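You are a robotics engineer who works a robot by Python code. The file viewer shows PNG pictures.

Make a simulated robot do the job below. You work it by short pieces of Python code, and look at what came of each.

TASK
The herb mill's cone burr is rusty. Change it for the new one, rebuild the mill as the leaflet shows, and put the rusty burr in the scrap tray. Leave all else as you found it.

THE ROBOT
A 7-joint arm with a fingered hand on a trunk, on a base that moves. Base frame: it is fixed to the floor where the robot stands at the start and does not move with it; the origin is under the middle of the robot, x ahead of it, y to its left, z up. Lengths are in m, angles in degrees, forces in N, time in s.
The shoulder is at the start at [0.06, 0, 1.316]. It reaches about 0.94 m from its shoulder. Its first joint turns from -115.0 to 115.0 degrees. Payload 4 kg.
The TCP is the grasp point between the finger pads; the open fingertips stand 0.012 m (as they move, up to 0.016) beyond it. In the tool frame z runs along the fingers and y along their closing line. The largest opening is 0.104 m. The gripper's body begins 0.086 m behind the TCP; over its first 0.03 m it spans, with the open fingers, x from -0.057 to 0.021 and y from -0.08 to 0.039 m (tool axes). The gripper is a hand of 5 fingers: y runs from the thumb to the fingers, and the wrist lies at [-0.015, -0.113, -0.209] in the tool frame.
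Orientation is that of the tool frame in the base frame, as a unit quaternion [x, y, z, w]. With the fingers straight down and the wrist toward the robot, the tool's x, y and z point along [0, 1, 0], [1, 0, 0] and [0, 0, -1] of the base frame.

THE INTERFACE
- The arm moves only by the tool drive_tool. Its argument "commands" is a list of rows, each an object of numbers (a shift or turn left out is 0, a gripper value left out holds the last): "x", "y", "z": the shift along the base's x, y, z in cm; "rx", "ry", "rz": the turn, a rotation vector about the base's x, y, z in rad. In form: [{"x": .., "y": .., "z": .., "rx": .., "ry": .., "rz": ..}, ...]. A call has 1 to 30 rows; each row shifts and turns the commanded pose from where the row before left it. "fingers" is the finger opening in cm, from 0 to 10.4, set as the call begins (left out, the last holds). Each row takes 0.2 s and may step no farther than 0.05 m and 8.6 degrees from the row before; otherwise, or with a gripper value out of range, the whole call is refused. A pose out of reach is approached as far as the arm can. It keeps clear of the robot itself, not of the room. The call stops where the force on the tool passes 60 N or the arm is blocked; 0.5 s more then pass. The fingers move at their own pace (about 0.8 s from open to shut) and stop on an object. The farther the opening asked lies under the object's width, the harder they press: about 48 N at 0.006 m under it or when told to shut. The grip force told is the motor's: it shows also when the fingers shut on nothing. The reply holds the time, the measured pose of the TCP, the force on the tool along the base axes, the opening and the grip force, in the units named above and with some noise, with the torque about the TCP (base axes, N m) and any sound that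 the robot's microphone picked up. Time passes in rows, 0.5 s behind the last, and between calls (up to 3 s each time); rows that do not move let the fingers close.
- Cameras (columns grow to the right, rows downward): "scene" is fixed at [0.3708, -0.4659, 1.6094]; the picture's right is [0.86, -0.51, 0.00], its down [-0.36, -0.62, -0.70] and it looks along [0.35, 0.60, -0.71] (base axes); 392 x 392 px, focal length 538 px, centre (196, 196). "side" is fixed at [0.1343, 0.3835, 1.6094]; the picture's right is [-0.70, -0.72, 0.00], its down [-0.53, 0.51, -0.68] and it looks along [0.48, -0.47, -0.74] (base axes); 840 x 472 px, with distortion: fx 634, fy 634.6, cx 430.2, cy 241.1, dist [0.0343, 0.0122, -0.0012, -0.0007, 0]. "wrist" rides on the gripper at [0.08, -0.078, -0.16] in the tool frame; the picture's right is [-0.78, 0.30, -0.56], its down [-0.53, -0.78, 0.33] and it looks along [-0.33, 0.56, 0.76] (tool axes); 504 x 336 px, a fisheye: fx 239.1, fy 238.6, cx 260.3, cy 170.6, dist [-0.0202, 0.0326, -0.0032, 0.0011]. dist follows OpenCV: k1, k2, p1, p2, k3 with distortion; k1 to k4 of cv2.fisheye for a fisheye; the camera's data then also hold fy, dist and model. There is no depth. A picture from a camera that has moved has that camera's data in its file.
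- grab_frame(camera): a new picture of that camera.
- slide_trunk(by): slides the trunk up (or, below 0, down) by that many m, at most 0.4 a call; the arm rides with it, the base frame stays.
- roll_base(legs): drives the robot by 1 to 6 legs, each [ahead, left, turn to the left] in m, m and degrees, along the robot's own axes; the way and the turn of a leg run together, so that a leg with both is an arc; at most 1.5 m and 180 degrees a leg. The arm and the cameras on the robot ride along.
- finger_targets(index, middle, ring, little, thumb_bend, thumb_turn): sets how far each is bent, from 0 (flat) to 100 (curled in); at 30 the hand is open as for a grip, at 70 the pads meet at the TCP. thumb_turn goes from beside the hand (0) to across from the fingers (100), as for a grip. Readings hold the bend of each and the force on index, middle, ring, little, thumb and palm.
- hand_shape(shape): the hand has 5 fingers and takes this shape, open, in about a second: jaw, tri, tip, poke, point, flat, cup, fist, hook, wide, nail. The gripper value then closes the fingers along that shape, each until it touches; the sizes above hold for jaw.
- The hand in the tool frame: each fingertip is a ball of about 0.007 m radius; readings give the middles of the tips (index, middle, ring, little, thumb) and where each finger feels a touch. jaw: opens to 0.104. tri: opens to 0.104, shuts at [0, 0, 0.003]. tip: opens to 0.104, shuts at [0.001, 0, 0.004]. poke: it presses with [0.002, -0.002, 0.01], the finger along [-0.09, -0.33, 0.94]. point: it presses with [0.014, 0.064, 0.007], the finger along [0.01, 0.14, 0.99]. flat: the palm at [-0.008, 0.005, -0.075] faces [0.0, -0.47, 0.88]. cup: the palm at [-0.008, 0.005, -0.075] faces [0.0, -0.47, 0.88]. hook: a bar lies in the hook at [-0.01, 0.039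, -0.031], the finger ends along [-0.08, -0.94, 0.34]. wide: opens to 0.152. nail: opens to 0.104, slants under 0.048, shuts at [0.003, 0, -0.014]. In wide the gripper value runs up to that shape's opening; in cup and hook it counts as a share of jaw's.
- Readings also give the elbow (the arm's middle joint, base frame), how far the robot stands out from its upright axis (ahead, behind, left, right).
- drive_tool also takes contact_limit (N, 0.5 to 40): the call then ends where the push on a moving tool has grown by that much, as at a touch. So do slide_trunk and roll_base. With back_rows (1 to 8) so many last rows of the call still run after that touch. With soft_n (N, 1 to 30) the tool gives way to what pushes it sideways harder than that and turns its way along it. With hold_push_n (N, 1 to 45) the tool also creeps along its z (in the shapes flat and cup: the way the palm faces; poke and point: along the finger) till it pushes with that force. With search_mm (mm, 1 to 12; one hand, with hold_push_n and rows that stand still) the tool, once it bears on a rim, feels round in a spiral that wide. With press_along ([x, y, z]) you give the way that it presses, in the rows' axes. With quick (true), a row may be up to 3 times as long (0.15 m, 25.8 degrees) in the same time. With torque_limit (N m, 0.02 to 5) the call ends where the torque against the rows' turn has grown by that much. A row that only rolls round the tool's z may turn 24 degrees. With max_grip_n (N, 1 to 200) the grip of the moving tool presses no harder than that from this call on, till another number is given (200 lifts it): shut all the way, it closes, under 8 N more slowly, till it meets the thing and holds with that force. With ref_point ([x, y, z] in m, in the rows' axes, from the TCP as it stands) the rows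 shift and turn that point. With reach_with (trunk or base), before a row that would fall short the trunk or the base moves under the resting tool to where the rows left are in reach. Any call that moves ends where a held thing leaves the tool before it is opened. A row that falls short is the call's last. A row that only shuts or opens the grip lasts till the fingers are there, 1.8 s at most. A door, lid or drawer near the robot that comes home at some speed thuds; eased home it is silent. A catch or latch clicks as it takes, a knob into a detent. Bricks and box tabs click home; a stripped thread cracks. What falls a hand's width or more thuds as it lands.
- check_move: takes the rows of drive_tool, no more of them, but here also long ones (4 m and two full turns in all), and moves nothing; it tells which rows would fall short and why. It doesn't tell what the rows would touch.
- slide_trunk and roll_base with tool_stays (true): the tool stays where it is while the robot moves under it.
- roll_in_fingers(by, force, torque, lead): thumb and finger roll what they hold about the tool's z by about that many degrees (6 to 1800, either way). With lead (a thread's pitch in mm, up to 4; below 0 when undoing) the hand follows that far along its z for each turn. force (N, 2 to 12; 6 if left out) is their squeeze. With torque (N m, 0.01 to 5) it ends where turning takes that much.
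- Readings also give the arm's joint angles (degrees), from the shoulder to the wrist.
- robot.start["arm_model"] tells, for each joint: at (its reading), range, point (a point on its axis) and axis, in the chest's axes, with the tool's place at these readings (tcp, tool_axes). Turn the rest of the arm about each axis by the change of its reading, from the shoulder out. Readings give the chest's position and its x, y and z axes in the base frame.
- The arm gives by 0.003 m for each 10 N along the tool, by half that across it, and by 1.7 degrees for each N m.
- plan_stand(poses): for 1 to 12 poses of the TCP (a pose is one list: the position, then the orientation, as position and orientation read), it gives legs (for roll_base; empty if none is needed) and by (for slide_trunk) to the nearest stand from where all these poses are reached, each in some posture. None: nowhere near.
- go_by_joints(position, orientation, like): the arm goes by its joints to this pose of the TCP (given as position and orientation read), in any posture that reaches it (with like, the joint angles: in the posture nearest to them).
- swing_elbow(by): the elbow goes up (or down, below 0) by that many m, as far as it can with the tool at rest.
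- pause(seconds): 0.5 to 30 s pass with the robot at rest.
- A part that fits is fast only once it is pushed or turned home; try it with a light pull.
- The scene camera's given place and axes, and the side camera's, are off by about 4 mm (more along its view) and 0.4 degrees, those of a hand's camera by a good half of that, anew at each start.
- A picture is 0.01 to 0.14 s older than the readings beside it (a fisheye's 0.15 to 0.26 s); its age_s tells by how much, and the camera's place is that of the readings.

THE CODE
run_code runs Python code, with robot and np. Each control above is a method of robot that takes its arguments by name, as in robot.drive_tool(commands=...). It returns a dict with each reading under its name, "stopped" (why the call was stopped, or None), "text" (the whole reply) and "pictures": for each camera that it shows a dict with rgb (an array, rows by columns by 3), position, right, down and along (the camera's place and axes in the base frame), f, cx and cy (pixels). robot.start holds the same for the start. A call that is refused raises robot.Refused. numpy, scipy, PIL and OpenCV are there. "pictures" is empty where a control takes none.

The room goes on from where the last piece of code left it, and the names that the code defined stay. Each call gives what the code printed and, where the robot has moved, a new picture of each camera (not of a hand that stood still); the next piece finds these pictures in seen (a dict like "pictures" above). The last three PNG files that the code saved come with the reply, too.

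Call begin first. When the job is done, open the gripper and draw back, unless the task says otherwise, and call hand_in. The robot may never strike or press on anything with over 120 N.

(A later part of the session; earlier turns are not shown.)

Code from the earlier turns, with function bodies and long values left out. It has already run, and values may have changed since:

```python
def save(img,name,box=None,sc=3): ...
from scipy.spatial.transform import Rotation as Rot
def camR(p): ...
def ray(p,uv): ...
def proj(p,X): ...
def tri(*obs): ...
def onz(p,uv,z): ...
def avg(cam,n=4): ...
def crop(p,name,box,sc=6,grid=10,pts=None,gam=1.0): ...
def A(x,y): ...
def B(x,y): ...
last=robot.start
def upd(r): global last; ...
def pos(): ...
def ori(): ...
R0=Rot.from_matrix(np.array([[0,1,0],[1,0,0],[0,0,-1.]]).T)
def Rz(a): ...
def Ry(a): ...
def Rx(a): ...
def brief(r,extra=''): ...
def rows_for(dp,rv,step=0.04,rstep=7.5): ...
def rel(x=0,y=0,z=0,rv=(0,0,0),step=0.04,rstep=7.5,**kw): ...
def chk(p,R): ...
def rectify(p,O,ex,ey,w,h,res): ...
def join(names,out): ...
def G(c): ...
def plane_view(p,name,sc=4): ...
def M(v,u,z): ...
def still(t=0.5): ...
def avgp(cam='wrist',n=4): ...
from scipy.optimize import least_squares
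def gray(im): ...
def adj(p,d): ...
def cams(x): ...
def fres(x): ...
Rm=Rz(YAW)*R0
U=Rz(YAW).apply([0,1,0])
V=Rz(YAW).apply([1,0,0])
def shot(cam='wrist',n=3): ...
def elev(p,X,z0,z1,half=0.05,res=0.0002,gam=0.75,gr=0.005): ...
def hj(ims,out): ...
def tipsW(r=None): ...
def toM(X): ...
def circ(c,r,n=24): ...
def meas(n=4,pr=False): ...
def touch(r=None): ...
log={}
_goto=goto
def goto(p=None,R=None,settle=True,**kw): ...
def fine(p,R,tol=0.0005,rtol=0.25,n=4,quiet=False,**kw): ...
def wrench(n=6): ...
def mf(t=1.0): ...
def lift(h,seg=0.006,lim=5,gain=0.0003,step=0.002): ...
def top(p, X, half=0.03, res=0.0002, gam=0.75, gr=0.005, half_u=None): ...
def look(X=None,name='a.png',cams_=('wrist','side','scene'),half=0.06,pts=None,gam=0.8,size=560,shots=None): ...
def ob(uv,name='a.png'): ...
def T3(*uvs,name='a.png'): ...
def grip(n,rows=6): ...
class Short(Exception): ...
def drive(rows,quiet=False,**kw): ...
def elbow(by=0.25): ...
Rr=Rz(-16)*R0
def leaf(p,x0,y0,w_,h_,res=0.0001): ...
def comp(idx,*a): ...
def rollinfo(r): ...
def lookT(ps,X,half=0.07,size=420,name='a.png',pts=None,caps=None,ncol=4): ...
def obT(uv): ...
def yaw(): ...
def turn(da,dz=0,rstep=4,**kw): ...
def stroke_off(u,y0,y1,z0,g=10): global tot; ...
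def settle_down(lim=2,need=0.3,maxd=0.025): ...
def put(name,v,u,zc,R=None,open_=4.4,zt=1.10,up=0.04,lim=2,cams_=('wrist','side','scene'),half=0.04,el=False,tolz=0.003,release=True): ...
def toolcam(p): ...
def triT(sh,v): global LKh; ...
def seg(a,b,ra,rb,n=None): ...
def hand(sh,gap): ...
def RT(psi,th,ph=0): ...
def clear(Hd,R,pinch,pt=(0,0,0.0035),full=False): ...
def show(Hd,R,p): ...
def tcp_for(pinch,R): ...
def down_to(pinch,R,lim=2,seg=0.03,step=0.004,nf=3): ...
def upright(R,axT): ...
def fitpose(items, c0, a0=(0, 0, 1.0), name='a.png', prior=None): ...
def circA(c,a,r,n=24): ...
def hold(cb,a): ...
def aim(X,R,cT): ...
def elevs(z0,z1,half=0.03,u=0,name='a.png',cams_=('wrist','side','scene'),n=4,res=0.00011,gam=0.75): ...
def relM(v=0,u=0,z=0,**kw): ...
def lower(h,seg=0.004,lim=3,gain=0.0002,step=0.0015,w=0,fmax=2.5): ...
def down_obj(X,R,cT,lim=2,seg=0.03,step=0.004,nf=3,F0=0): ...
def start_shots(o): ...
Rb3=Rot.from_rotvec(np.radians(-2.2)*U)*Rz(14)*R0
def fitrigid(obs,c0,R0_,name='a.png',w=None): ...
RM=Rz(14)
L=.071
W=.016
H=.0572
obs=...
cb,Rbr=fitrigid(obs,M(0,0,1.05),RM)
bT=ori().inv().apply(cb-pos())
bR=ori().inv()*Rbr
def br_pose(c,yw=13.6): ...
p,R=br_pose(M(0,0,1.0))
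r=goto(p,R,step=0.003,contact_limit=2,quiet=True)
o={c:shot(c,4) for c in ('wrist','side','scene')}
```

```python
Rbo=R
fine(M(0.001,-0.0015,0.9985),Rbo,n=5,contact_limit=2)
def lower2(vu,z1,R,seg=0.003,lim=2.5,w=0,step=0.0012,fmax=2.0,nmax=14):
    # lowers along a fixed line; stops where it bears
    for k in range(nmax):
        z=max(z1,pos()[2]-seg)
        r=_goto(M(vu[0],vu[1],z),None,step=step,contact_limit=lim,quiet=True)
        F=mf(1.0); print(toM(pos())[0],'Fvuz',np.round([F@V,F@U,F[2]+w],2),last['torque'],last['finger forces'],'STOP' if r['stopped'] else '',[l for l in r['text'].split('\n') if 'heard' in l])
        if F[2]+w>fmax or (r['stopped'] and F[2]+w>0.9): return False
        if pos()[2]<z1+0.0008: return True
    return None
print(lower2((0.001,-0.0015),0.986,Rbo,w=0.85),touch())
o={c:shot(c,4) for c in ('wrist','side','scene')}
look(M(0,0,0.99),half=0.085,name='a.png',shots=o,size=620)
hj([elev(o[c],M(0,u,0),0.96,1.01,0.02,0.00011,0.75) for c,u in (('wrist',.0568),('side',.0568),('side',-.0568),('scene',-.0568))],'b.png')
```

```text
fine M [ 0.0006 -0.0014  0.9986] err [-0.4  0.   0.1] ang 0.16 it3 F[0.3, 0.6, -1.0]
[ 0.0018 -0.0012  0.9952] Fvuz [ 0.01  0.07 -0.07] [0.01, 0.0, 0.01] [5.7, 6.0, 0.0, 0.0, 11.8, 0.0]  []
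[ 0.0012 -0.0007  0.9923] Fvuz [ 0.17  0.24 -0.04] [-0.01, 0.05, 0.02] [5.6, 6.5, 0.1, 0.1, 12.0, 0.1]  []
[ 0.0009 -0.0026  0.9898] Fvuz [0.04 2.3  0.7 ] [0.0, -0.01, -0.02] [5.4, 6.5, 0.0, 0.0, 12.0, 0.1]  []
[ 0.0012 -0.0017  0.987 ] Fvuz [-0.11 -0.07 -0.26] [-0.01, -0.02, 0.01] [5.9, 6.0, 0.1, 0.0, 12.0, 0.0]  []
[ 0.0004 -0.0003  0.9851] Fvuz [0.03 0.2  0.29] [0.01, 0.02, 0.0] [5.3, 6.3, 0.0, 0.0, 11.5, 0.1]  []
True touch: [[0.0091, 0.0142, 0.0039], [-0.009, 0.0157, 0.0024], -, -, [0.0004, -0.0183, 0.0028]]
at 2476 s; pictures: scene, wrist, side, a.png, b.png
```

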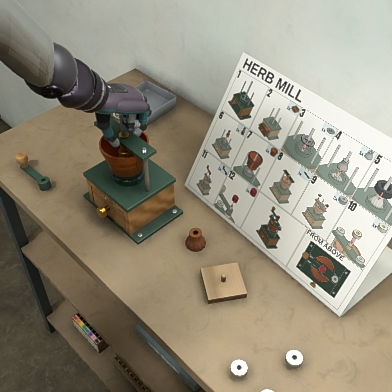

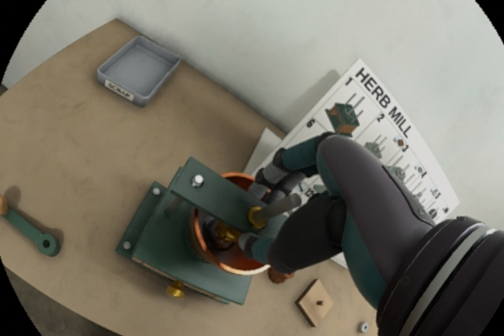

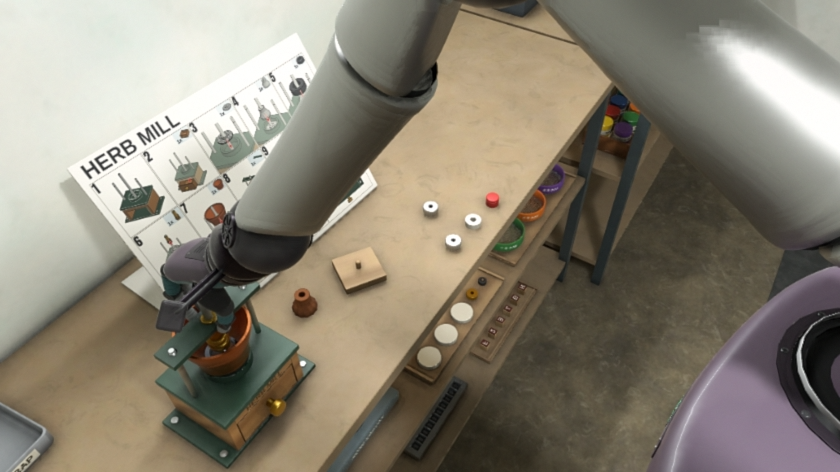

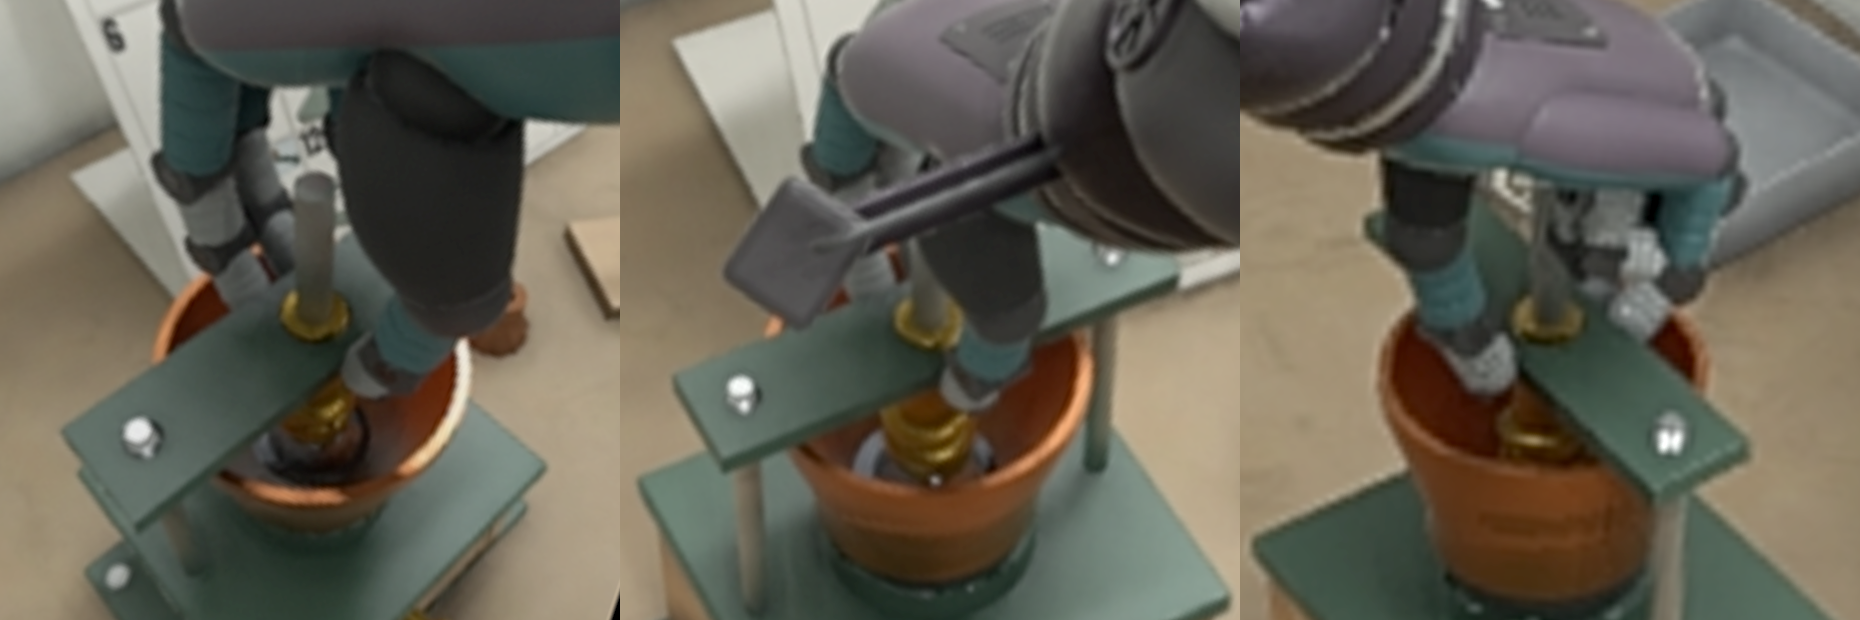

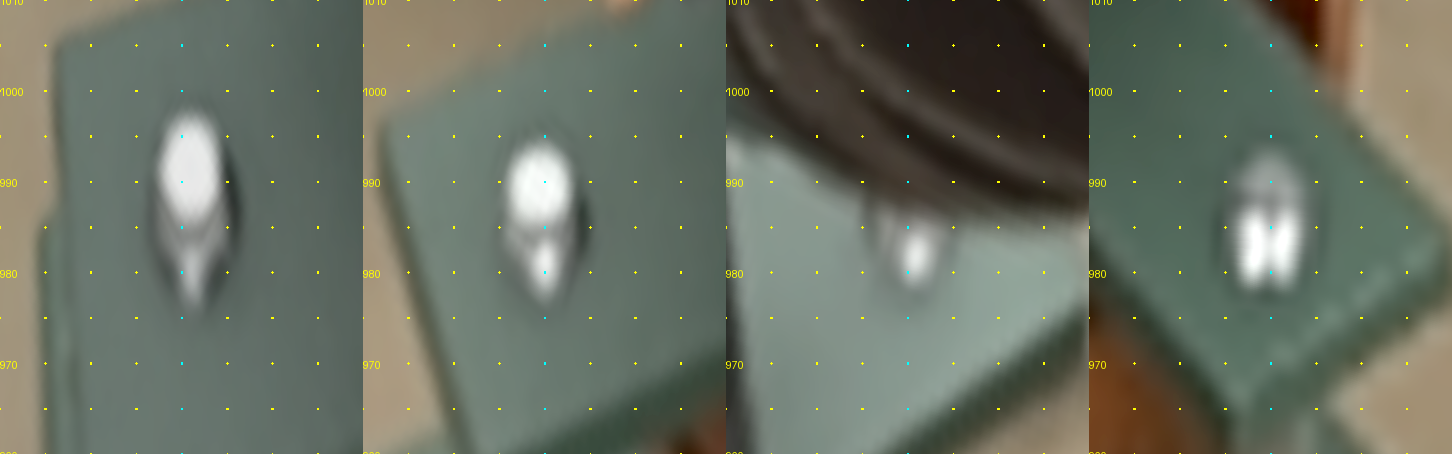

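```python
print(lower2((0.0008,-0.0007),0.972,Rbo,w=0.85,lim=3),touch())
o={c:shot(c,4) for c in ('wrist','side','scene')}
look(M(0,0,0.98),half=0.085,name='a.png',shots=o,size=620);
```

```text
[ 0.0007 -0.0025  0.982 ] Fvuz [0.96 0.84 0.4 ] [-0.04, 0.03, 0.02] [6.1, 6.7, 0.0, 0.1, 11.9, 0.0]  []
[ 0.0005 -0.0004  0.9785] Fvuz [ 0.54 -0.29  0.19] [0.0, 0.03, 0.03] [5.9, 6.5, 0.0, 0.1, 11.8, 0.0]  []
[0.0007 0.0004 0.9771] Fvuz [-0.43 -1.75  1.71] [-0.05, 0.02, -0.05] [5.8, 6.1, 0.0, 0.0, 12.1, 0.1]  []
t2483.2 p[0.6418, 0.2621, 0.9769] ypr[13.9 -3.6  1.2] F[1.5, -0.5, 0.1] T[-0.01, 0.04, 0.02] gap 0.026 g12.5 ff[6.0, 6.4, 0.1, 0.1, 12.3, 0.0] STOP:stopped in row 3: the force on the tool changed by as much as was asked; the commanded pose now lies on the row's line, as far along as the tool got 
[0.0006 0.0003 0.977 ] Fvuz [ 0.33 -0.48  1.42] [0.01, -0.01, -0.04] [6.0, 6.4, 0.0, 0.1, 12.3, 0.1] STOP []
False touch: [[0.0079, 0.0151, 0.0041], [-0.0097, 0.0153, 0.0029], -, -, [0.0007, -0.0164, 0.0026]]
at 2484 s; pictures: scene, wrist, side, a.png
```

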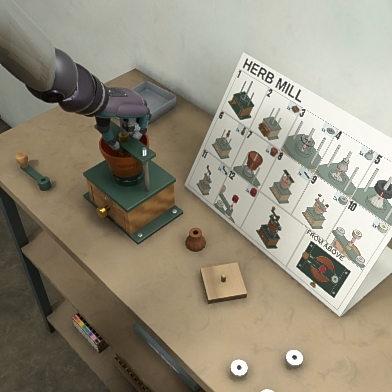

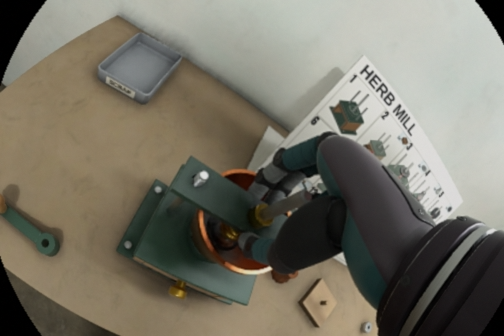

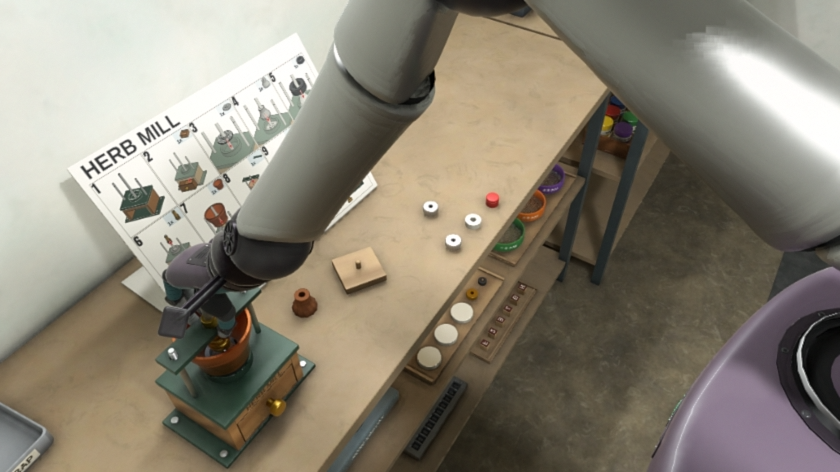

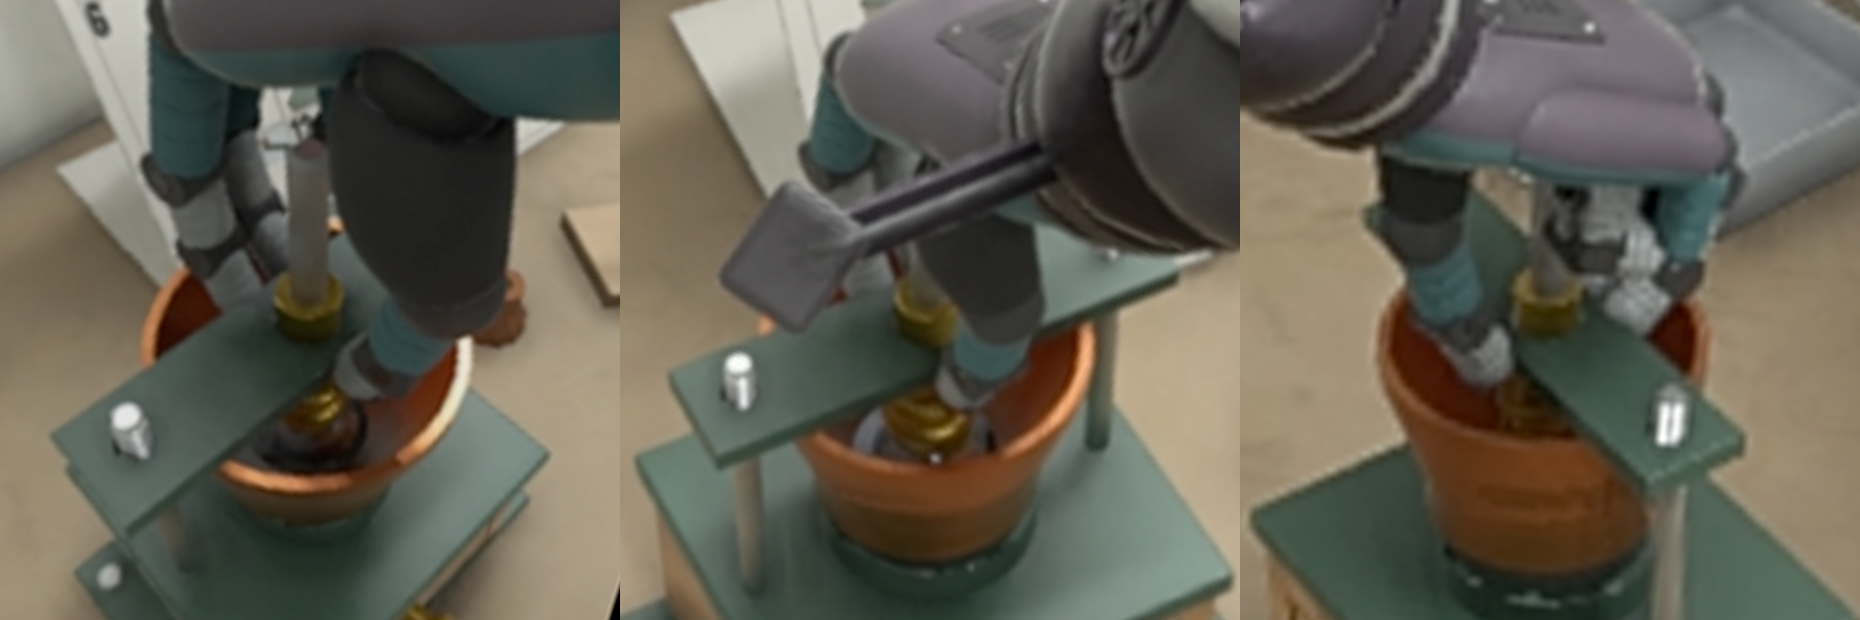

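```python
log['bridge_on']=(pos(),ori())
drive([{}]*5,fingers=4.3,quiet=True); print(touch(),mf())
r=rel(z=0.03,step=0.004,quiet=True,contact_limit=3); print(r['stopped'],touch())
if not r['stopped']:
    rel(z=0.07,step=0.01,quiet=True); still(1.5)
    goto(M(-0.06,-0.2,1.09),Rz(-10)*R0,step=0.02,quiet=True,settle=False); still(1)
o={c:shot(c,4) for c in ('side','scene')}
pts=[M(a,b,0.977) for a in (-W,W) for b in (-L,L)]
look(M(0,0,0.97),half=0.085,name='a.png',shots=o,size=750,cams_=('side','scene'),pts=pts)
look(M(0,0,0.97),half=0.085,name='b.png',shots=start_shots(o),size=750,cams_=('side','scene'),pts=pts);
```

```text
None [-0.02  0.27  0.15]
None None
at 2497 s; pictures: scene, wrist, side, a.png, b.png
```

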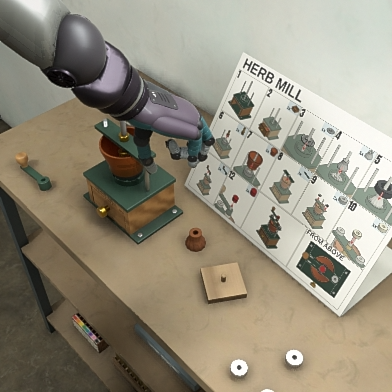

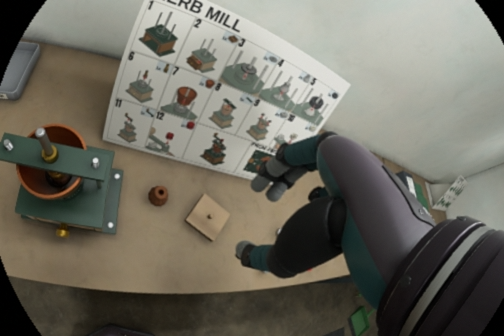

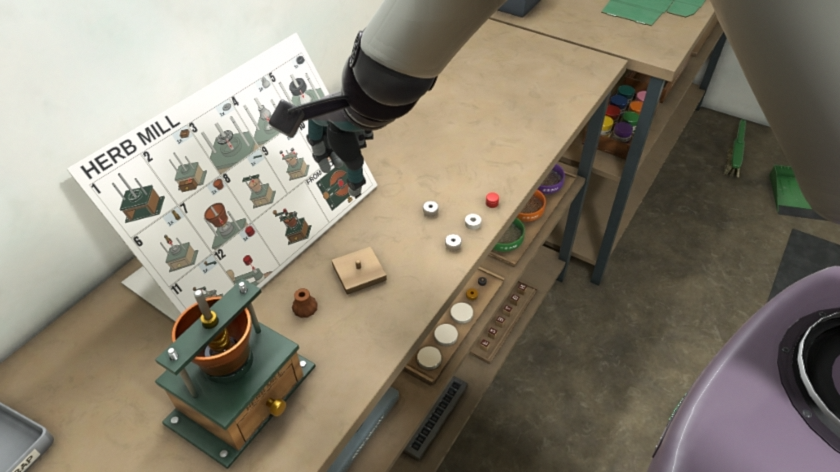

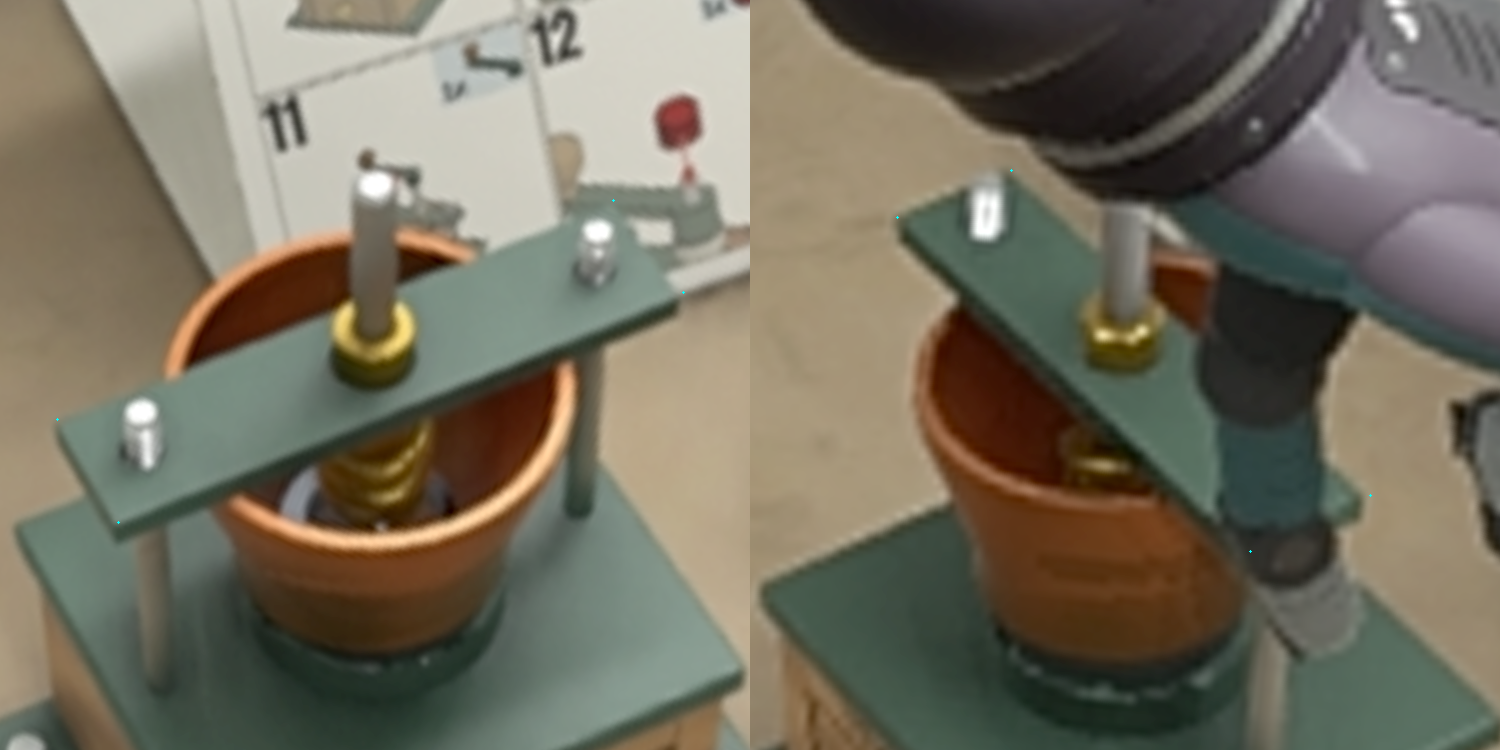

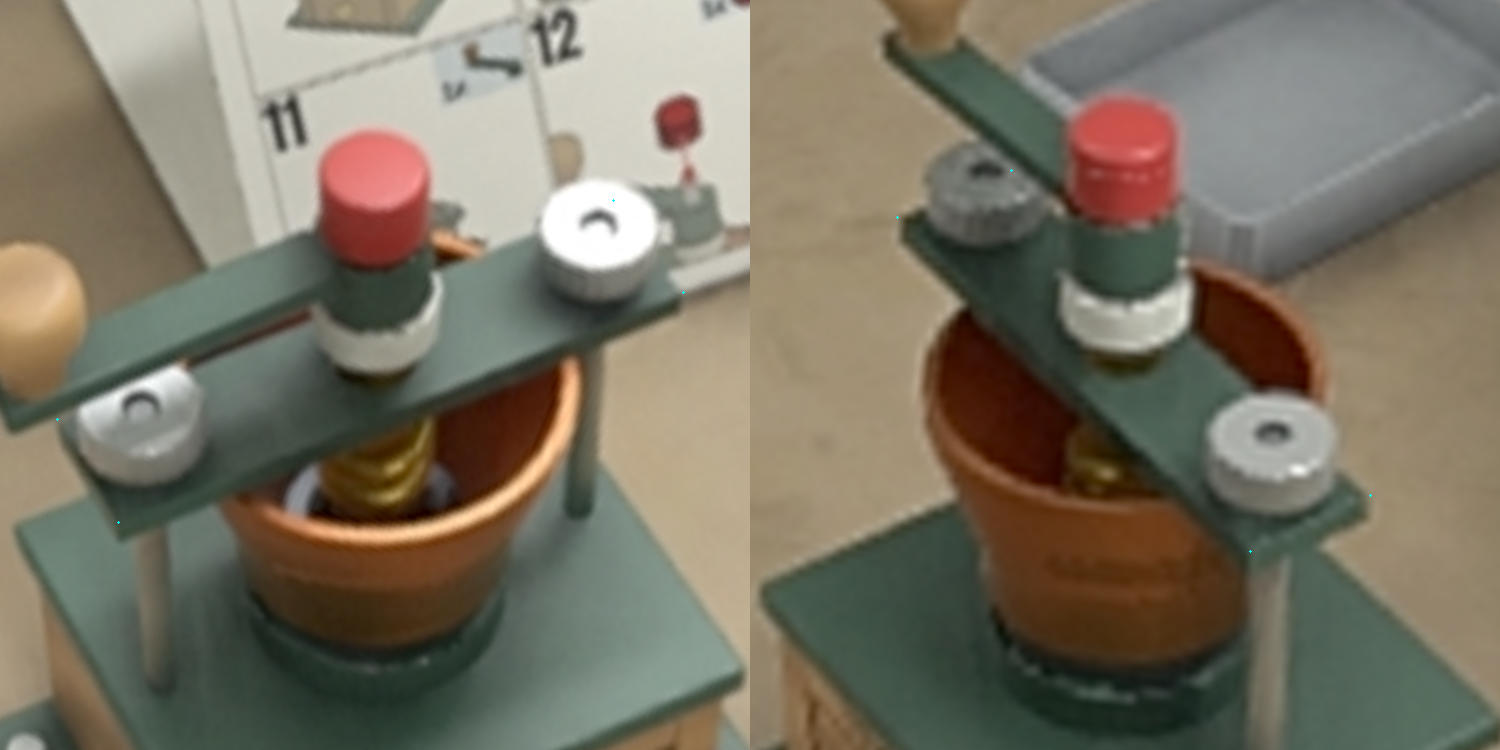

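```python
drive([{}]*3,fingers=10.4,quiet=True)
goto(M(-0.002,0.001,1.08),Rm,step=0.02,quiet=True,settle=False)
goto(M(-0.002,0.001,1.01),Rm,step=0.01,quiet=True)
fine(M(-0.002,0.001,1.0),Rm,n=2)
r=goto(M(-0.002,0.001,0.9665),Rm,step=0.003,contact_limit=2,quiet=True); print(r['stopped'],touch())
fine(M(-0.002,0.001,0.9665),Rm,n=3,contact_limit=2)
grip(7)
o={c:shot(c,4) for c in ('side','scene')}
look(M(0,0,0.97),half=0.085,name='a.png',shots=o,size=750,cams_=('side','scene'),pts=list(circ(M(0,0,0.969),0.0465,40)));
```

```text
fine M [-0.0019  0.0018  1.0006] err [-0.1  0.8  0.6] ang 0.10 it1 F[0.5, 0.7, 0.3]
None None
fine M [-0.002   0.0016  0.9671] err [-0.2  0.6  0.6] ang 0.10 it2 F[0.5, -0.6, 0.7]
t2524.9 p[0.639, 0.2628, 0.9669] ypr[13.9 -0.1 -0.1] F[0.2, -1.3, -0.8] T[0.01, -0.03, 0.0] gap 0.0867 g6.5 ff[3.6, 2.4, 0.1, 0.1, 5.9, 0.1]  
touch: [[0.0083, 0.045, 0.0031], [-0.0074, 0.0449, 0.0047], -, -, [0.0008, -0.0457, -0.0004]] [[0.0096, 0.0502, 0.0038], [-0.0092, 0.0496, 0.0046], [0.0006, -0.0497, 0.003]] meanF [ 0.05 -0.18 -0.2 ] M [-0.0019  0.0016  0.9669]
at 2525 s; pictures: scene, wrist, side, a.png
```

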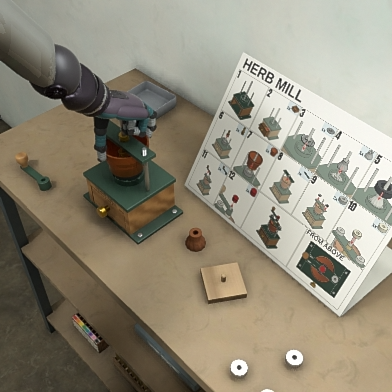

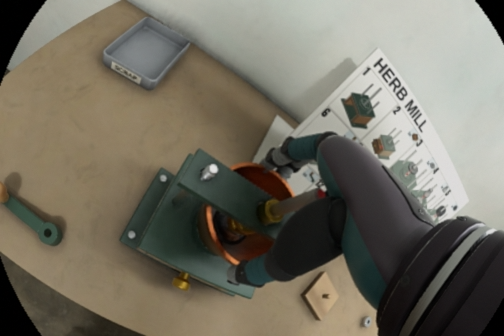

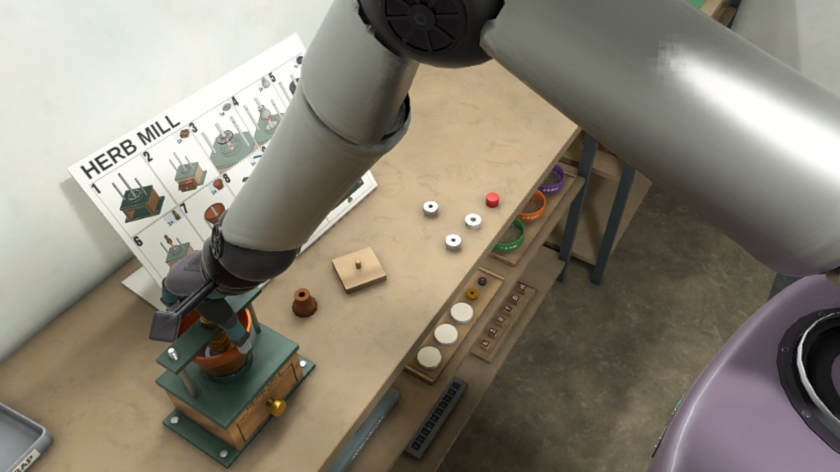

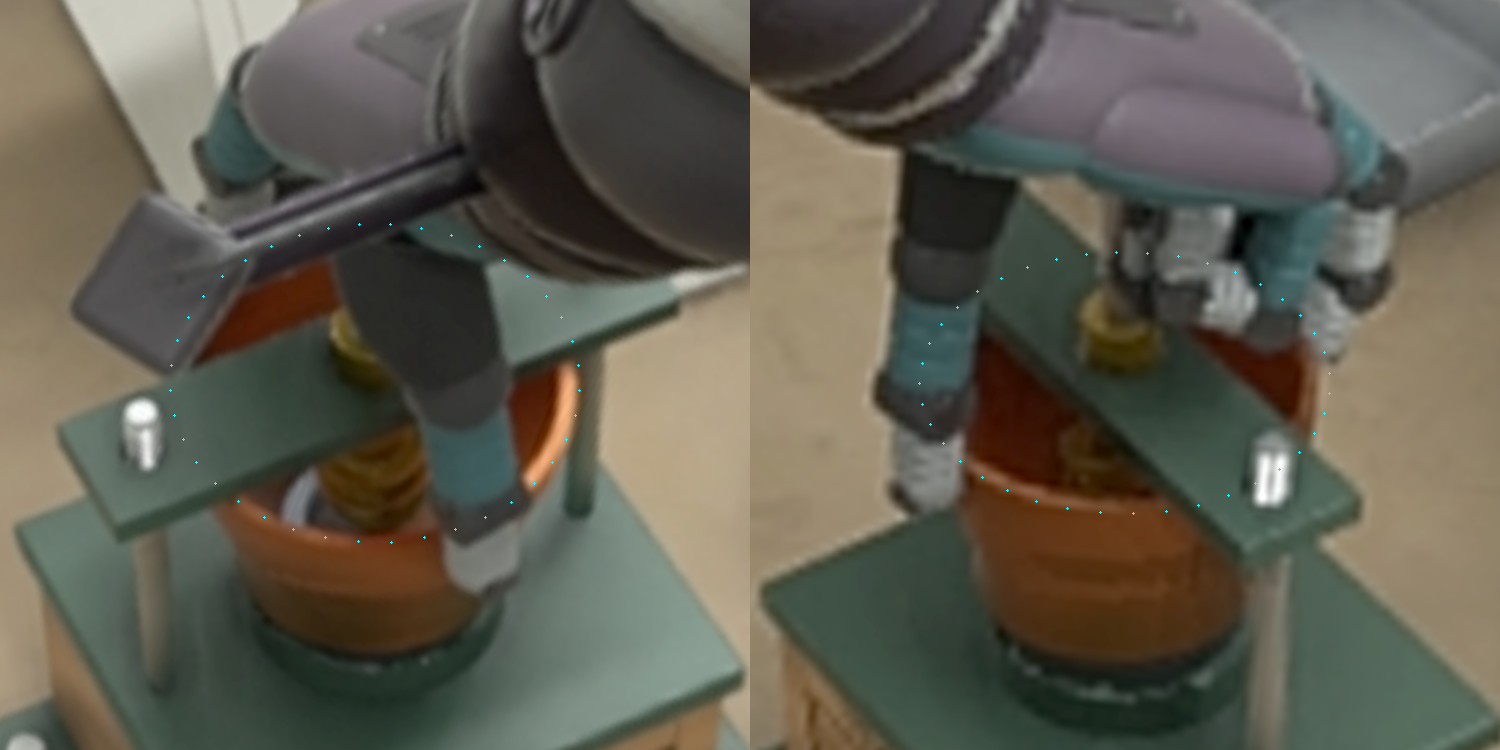

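```python
p0=toM(pos())[0]
for k in (1,2,3):
    _goto(M(p0[0]+0.0006*k,p0[1]-0.0006*k,p0[2]),None,step=0.0005,quiet=True)
    F=mf(1.5); print(toM(pos())[0],np.round([F@V,F@U,F[2]],2),last['finger forces'])
    if np.linalg.norm(F[:2])>3.5: break
o={c:shot(c,4) for c in ('side','scene')}
look(M(0,0,0.97),half=0.085,name='a.png',shots=o,size=750,cams_=('side','scene'),pts=list(circ(M(0,0,0.969),0.0465,40)));
```

```text
[-0.0027 -0.0005  0.9671] [-0.05  0.58  0.11] [3.0, 2.5, 0.1, 0.0, 5.6, 0.0]
[0.0005 0.0016 0.9678] [-0.6  -1.31  0.15] [3.0, 2.4, 0.0, 0.1, 5.7, 0.0]
[ 0.0001 -0.0006  0.9677] [-1.05  0.53  1.27] [2.8, 2.7, 0.0, 0.0, 5.6, 0.0]
at 2533 s; pictures: scene, wrist, side, a.png
```

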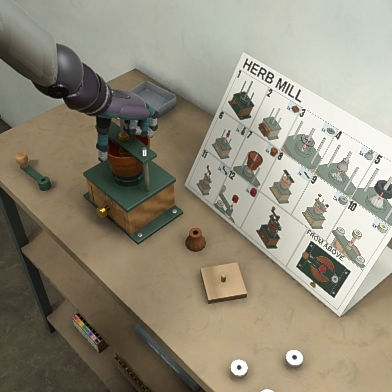

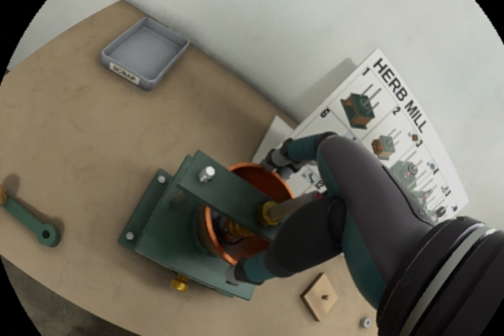

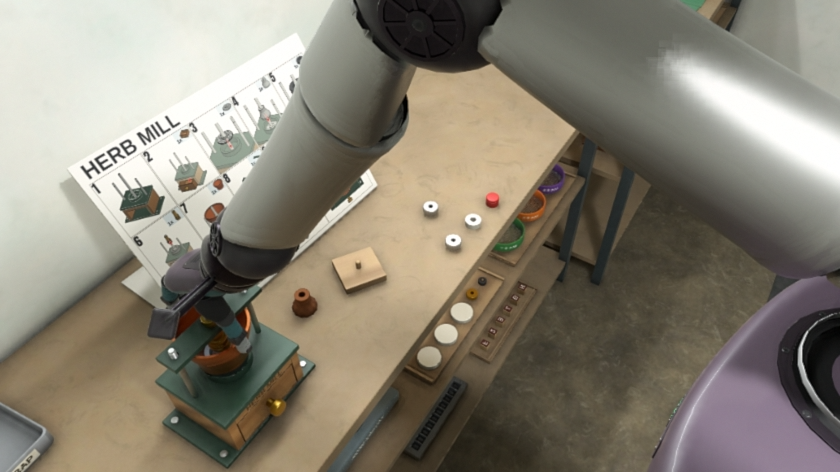

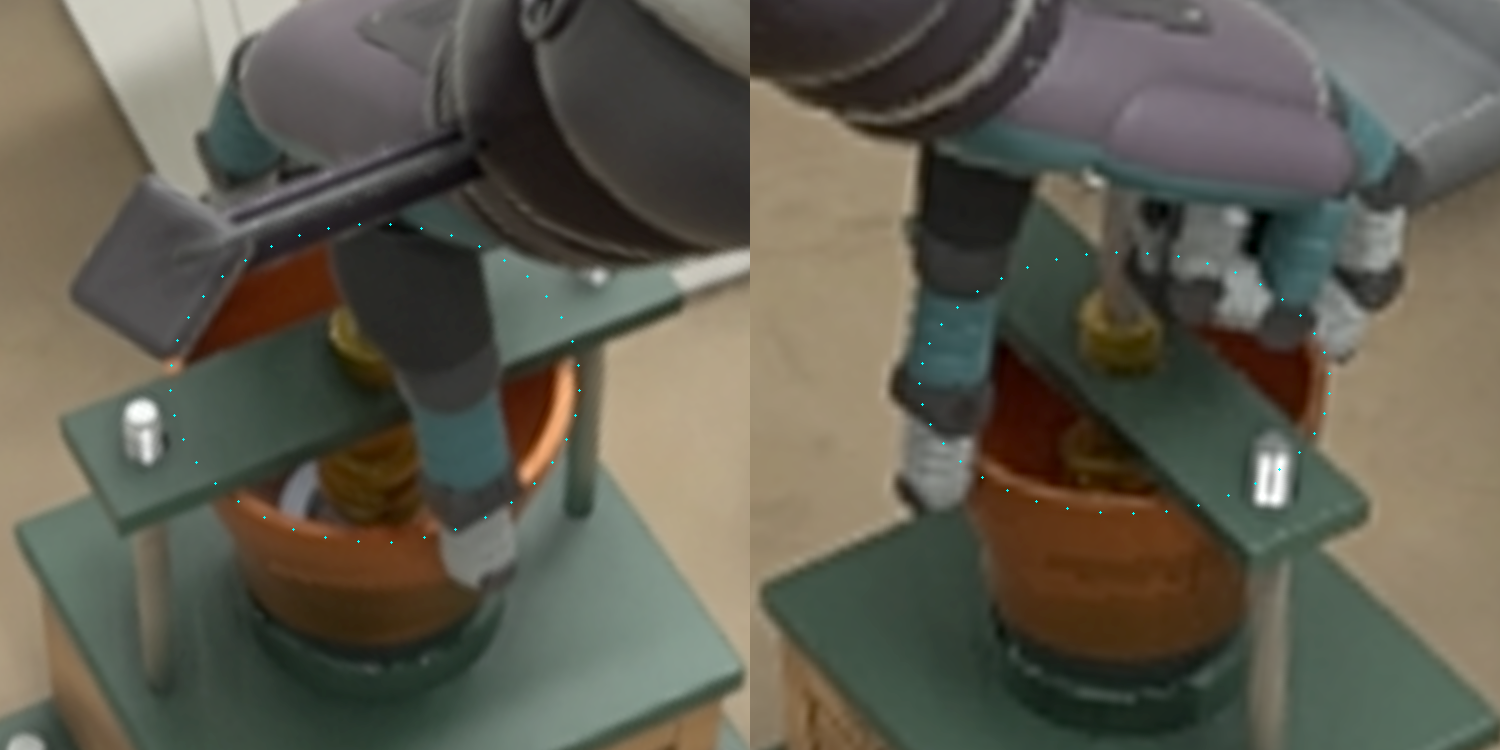

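```python
drive([{}]*5,fingers=10.4,quiet=True); print(touch(),mf())
r=rel(z=0.03,step=0.004,quiet=True,contact_limit=4); print(r['stopped'],touch())
if not r['stopped']:
    rel(z=0.09,step=0.01,quiet=True); still(1.5)
o={c:shot(c,4) for c in ('side','scene')}
look(M(0,0,0.97),half=0.085,name='a.png',shots=o,size=750,cams_=('side','scene'),pts=pts)
for k in ('nutR_pick','nutR_put','nutL_put','spacer_pick','spacer_put','cap_pick','cap_put','crank_pick','crank_put'):
    print(k,toM(log[k][0])[0],np.round(np.degrees((log[k][1]*R0.inv()).as_rotvec()),1),log[k][2:4])
```

```text
None [-0.4   0.13  0.22]
None None
nutR_pick [-0.0006 -0.0568  0.9908] [-0.3 -0.2 14. ] ([[0.0097, 0.0149, 0.0049], [-0.0089, 0.0176, 0.003], [-0.0252, -0.0047, -0.065], [-0.0359, -0.0067, -0.0703], [0.0009, -0.0179, 0.0033]], 'touch: [[0.0069, 0.0105, 0.0045], [-0.0058, 0.0126, 0.003], -, -, [-0.0002, -0.0131, 0.0034]]')
nutR_put [-0.1105 -0.4     0.815 ] [  0.2  -0.2 -16. ] ([[0.0093, 0.0173, 0.0042], [-0.0086, 0.0151, 0.0045], [-0.0252, -0.0036, -0.0646], [-0.0366, -0.0069, -0.0703], [0.0012, -0.0192, 0.003]], 'touch: [[0.0059, 0.0129, 0.0037], [-0.0076, 0.0098, 0.0039], -, -, [0.0018, -0.0123, 0.0025]]')
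nutL_put [-0.0347 -0.4486  0.8149] [  0.   0. -16.] ([[0.0089, 0.0153, 0.0041], [-0.0082, 0.0161, 0.0024], [-0.0253, -0.0045, -0.0652], [-0.0365, -0.006, -0.0702], [-0.0004, -0.0178, 0.0021]], 'touch: [[0.0059, 0.0115, 0.0041], [-0.0055, 0.012, 0.0026], -, -, [0.0011, -0.0126, 0.0026]]')
spacer_pick [-0.0009 -0.0008  1.0001] [ 0.1  0.1 14.1] ([[0.0094, 0.0171, 0.0043], [-0.0081, 0.0161, 0.0049], [-0.0246, -0.0044, -0.0657], [-0.0367, -0.0049, -0.0701], [0.0001, -0.0181, 0.0032]], 'touch: [[0.0071, 0.0124, 0.0038], [-0.0065, 0.011, 0.0037], -, -, [0.0028, -0.0129, 0.0031]]')
spacer_put [-0.1154 -0.4656  0.8129] [  0.1  -0.7 -16.1] ([[0.0097, 0.0174, 0.0031], [-0.0093, 0.0162, 0.003], [-0.0246, -0.0044, -0.0657], [-0.0367, -0.0049, -0.0701], [0.0007, -0.0171, 0.003]], 'touch: [[0.0079, 0.0118, 0.0029], [-0.0061, 0.0109, 0.0034], -, -, [0.002, -0.0134, 0.0043]]')
cap_pick [-0.0002 -0.0015  1.0328] [-0.2 -0.2 14.1] ([[0.0095, 0.0138, 0.0043], [-0.0085, 0.0133, 0.0043], [-0.0248, -0.0055, -0.0658], [-0.0366, -0.0045, -0.0698], [0.0003, -0.0167, 0.0015]], 'touch: [[0.0095, 0.0087, 0.0042], [-0.0076, 0.0081, 0.0037], -, -, [0.0009, -0.0117, 0.0013]]')
cap_put [-0.1161 -0.5291  0.8124] [ 0.1 -0.1 14.1] ([[0.0089, 0.014199999999999999, 0.0041], [-0.0092, 0.0123, 0.0041], [-0.0253, -0.004, -0.0661], [-0.0366, -0.0045, -0.0698], [0.0003, -0.0167, 0.0032]], 'touch: [[0.0073, 0.009, 0.0035], [-0.006, 0.0089, 0.0029], -, -, [0.0007, -0.0119, 0.002]]')
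crank_pick [-0.      0.0013  1.0156] [ 0.2  0.  14.1] ([[0.0087, 0.0124, 0.004], [-0.0091, 0.0153, 0.0044], [-0.0251, -0.004, -0.066], [-0.0375, -0.0055, -0.0705], [0.0004, -0.0191, 0.0024]], 'touch: [[0.0057, 0.0101, 0.0038], [-0.0073, 0.0097, 0.0037], -, -, [0.0002, -0.0132, 0.0026]]')
crank_put [-0.0987  0.1717  0.8172] [ 0.3 -0.2 14.1] ([[0.0094, 0.0112, 0.0044], [-0.0085, 0.014, 0.0037], [-0.0251, -0.004, -0.066], [-0.0375, -0.0055, -0.0705], [-0.0006, -0.0189, 0.0032]], 'touch: [[0.0069, 0.0095, 0.0042], [-0.0075, 0.01, 0.0041], -, -, [-0.0011, -0.014, 0.0025]]')
at 2542 s; pictures: scene, wrist, side, a.png
```

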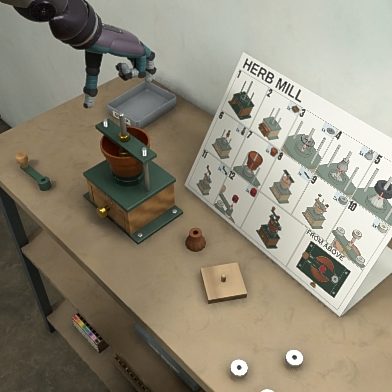

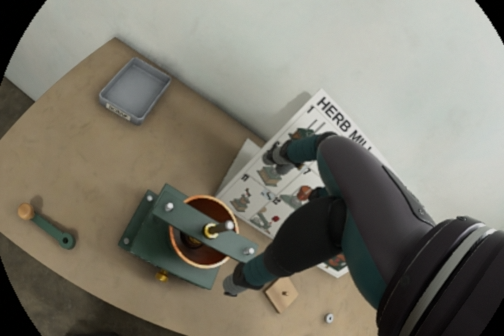

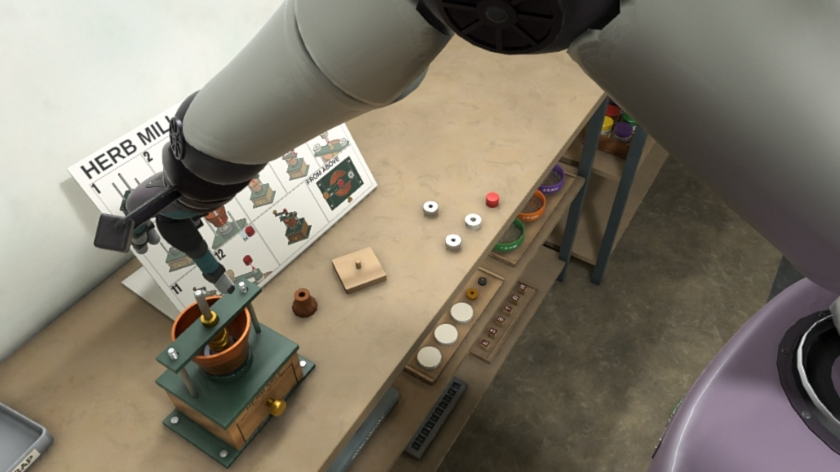

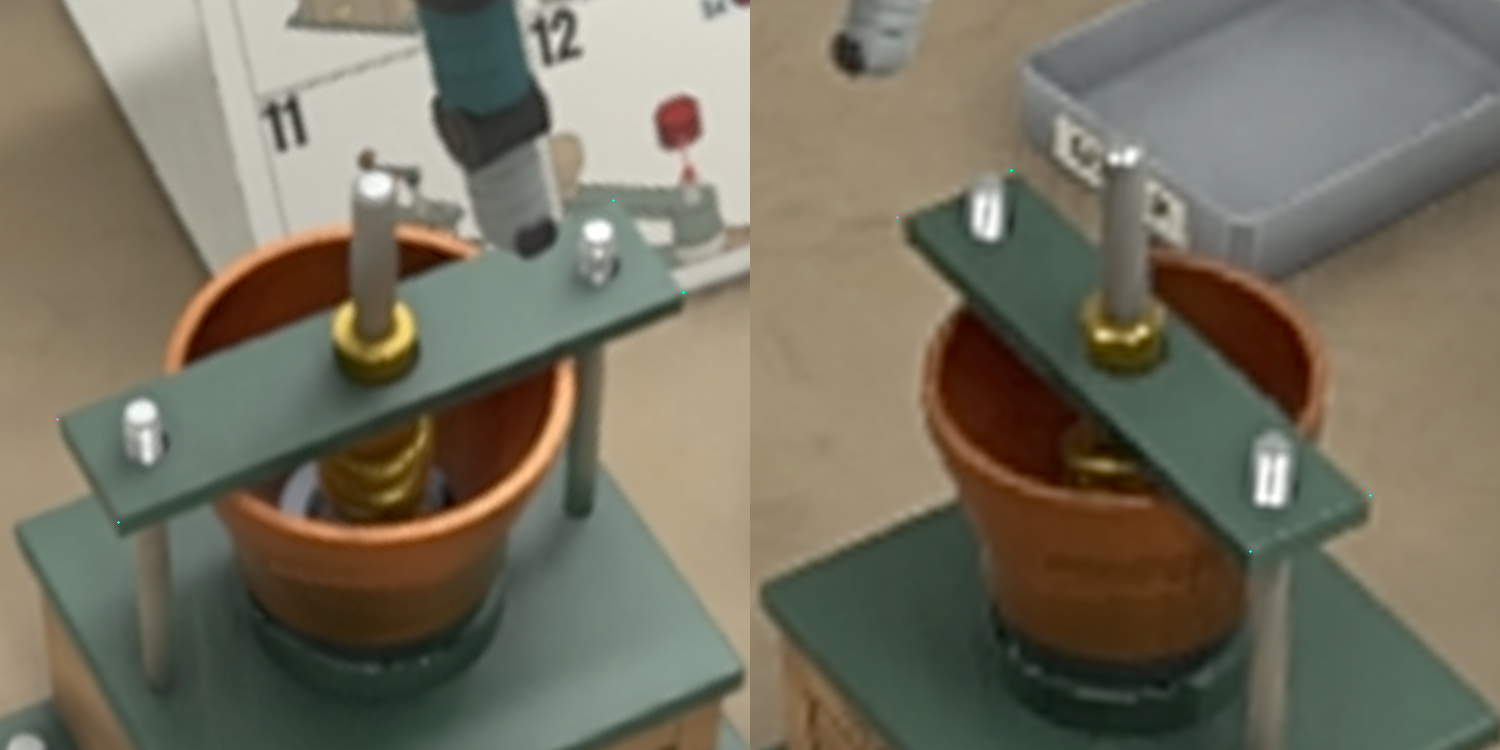

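```python
drive([{}]*3,fingers=4.4,quiet=True)
goto(M(-0.03,-0.1,1.09),Rz(-5)*R0,step=0.02,quiet=True,settle=False)
goto(M(-0.1105,-0.400,1.05),Rr,step=0.025,quiet=True,settle=False); elbow()
goto(M(-0.1105,-0.400,0.85),Rr,step=0.02,quiet=True)
fine(M(-0.1105,-0.400,0.845),Rr,n=2); print(last['joint angles'])
o={c:shot(c,4) for c in ('wrist','side','scene')}
hj([top(o[c],M(-0.1105,-0.400,0.8165),half=0.025,res=0.0001) for c in o],'b.png')
```

```text
elbow [0.3061, -0.0957, 1.5474] [20.9, 48.5, 5.2, 96.2, 43.3, -3.0, -46.8] None
fine M [-0.1099 -0.4018  0.8452] err [ 1.  -1.6  0.2] ang 0.31 it1 F[0.3, 0.2, 0.0]
[32.9, 81.0, 21.6, 81.2, 26.7, -20.5, -48.4]
at 2559 s; pictures: scene, wrist, side, b.png
```

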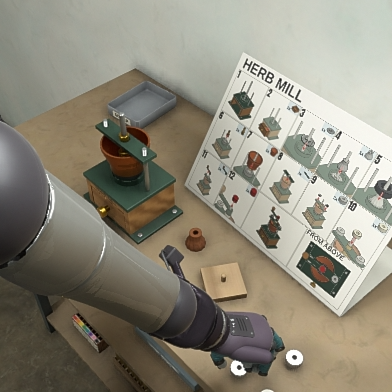

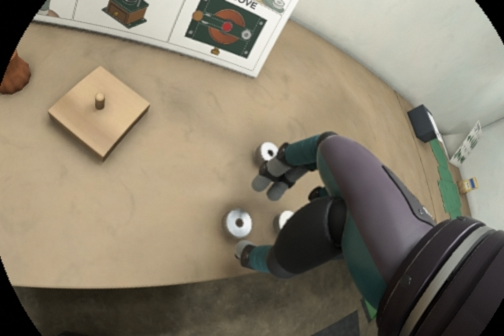

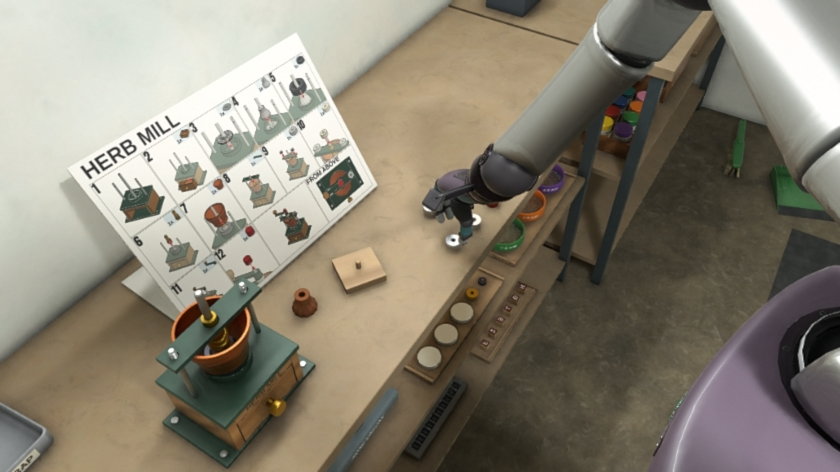

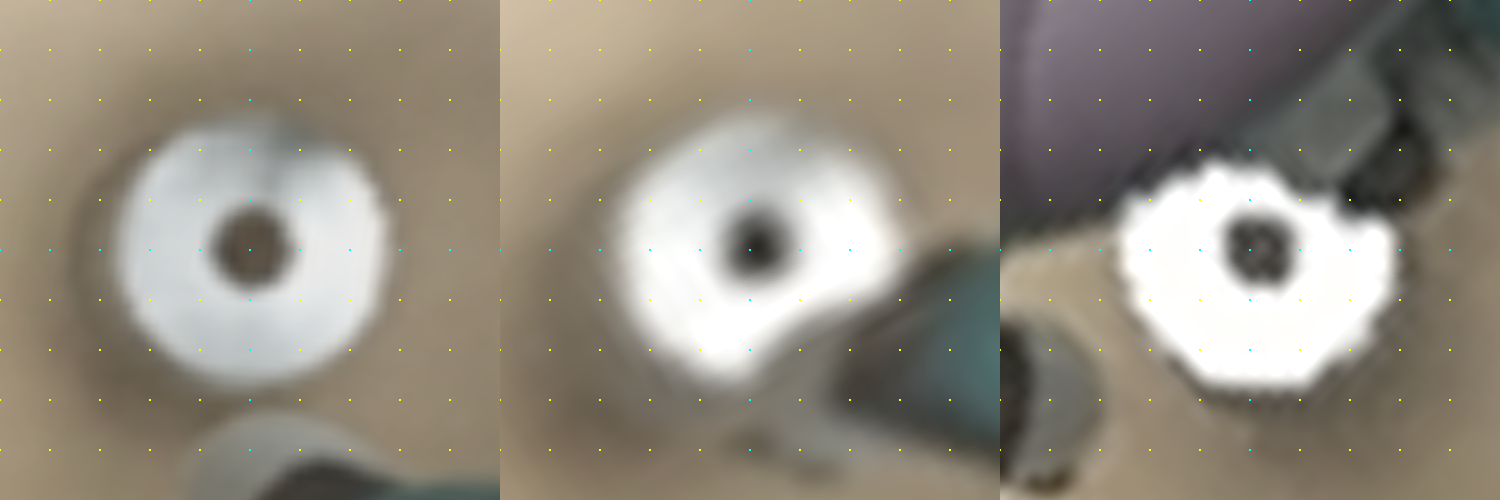

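```python
def pick(v,u,z,R,g=10,up=0.012):
    r=goto(M(v,u,z+0.001),R,step=0.003,contact_limit=2,quiet=True); 
    if r['stopped']: print('stopped',mf(),touch())
    fine(M(v,u,z),R,n=4,contact_limit=2)
    if touch(): print('touch before grip',touch()); return False
    grip(g)
    lift(up,seg=0.006); print(touch()); return True
pick(-0.1098,-0.4007,0.8148,Rr)
o=look(half=0.04,name='a.png')
```

```text
fine M [-0.1103 -0.4008  0.8152] err [-0.4 -0.2  0.4] ang 0.19 it3 F[-1.1, 0.1, -0.6]
t2576.6 p[0.6312, -0.1539, 0.8151] ypr[-16.3  -0.2   0. ] F[0.6, -0.4, -0.1] T[0.02, 0.01, 0.03] gap 0.0182 g10.6 ff[5.4, 4.7, 0.0, 0.0, 9.4, 0.0]  
touch: [[0.0064, 0.0106, 0.0035], [-0.0058, 0.0114, 0.0035], -, -, [0.0008, -0.013, 0.0025]] [[0.0088, 0.0149, 0.0037], [-0.0093, 0.0163, 0.0043], [0.0008, -0.0184, 0.0031]] meanF [-0.11 -0.21  0.13] M [-0.1103 -0.4008  0.8151]
[-0.1082 -0.3999  0.8214] [ 0.03  0.02 -0.44] [5.5, 4.7, 0.0, 0.0, 9.3, 0.0] 0.0182 []
[-0.1083 -0.4001  0.8269] [ 0.13 -0.03 -0.49] [5.3, 4.7, 0.0, 0.0, 9.3, 0.0] 0.0182 []
touch: [[0.0059, 0.0111, 0.0049], [-0.0051, 0.0105, 0.0045], -, -, [0.0006, -0.0124, 0.0026]]
at 2582 s; pictures: scene, wrist, side, a.png
```

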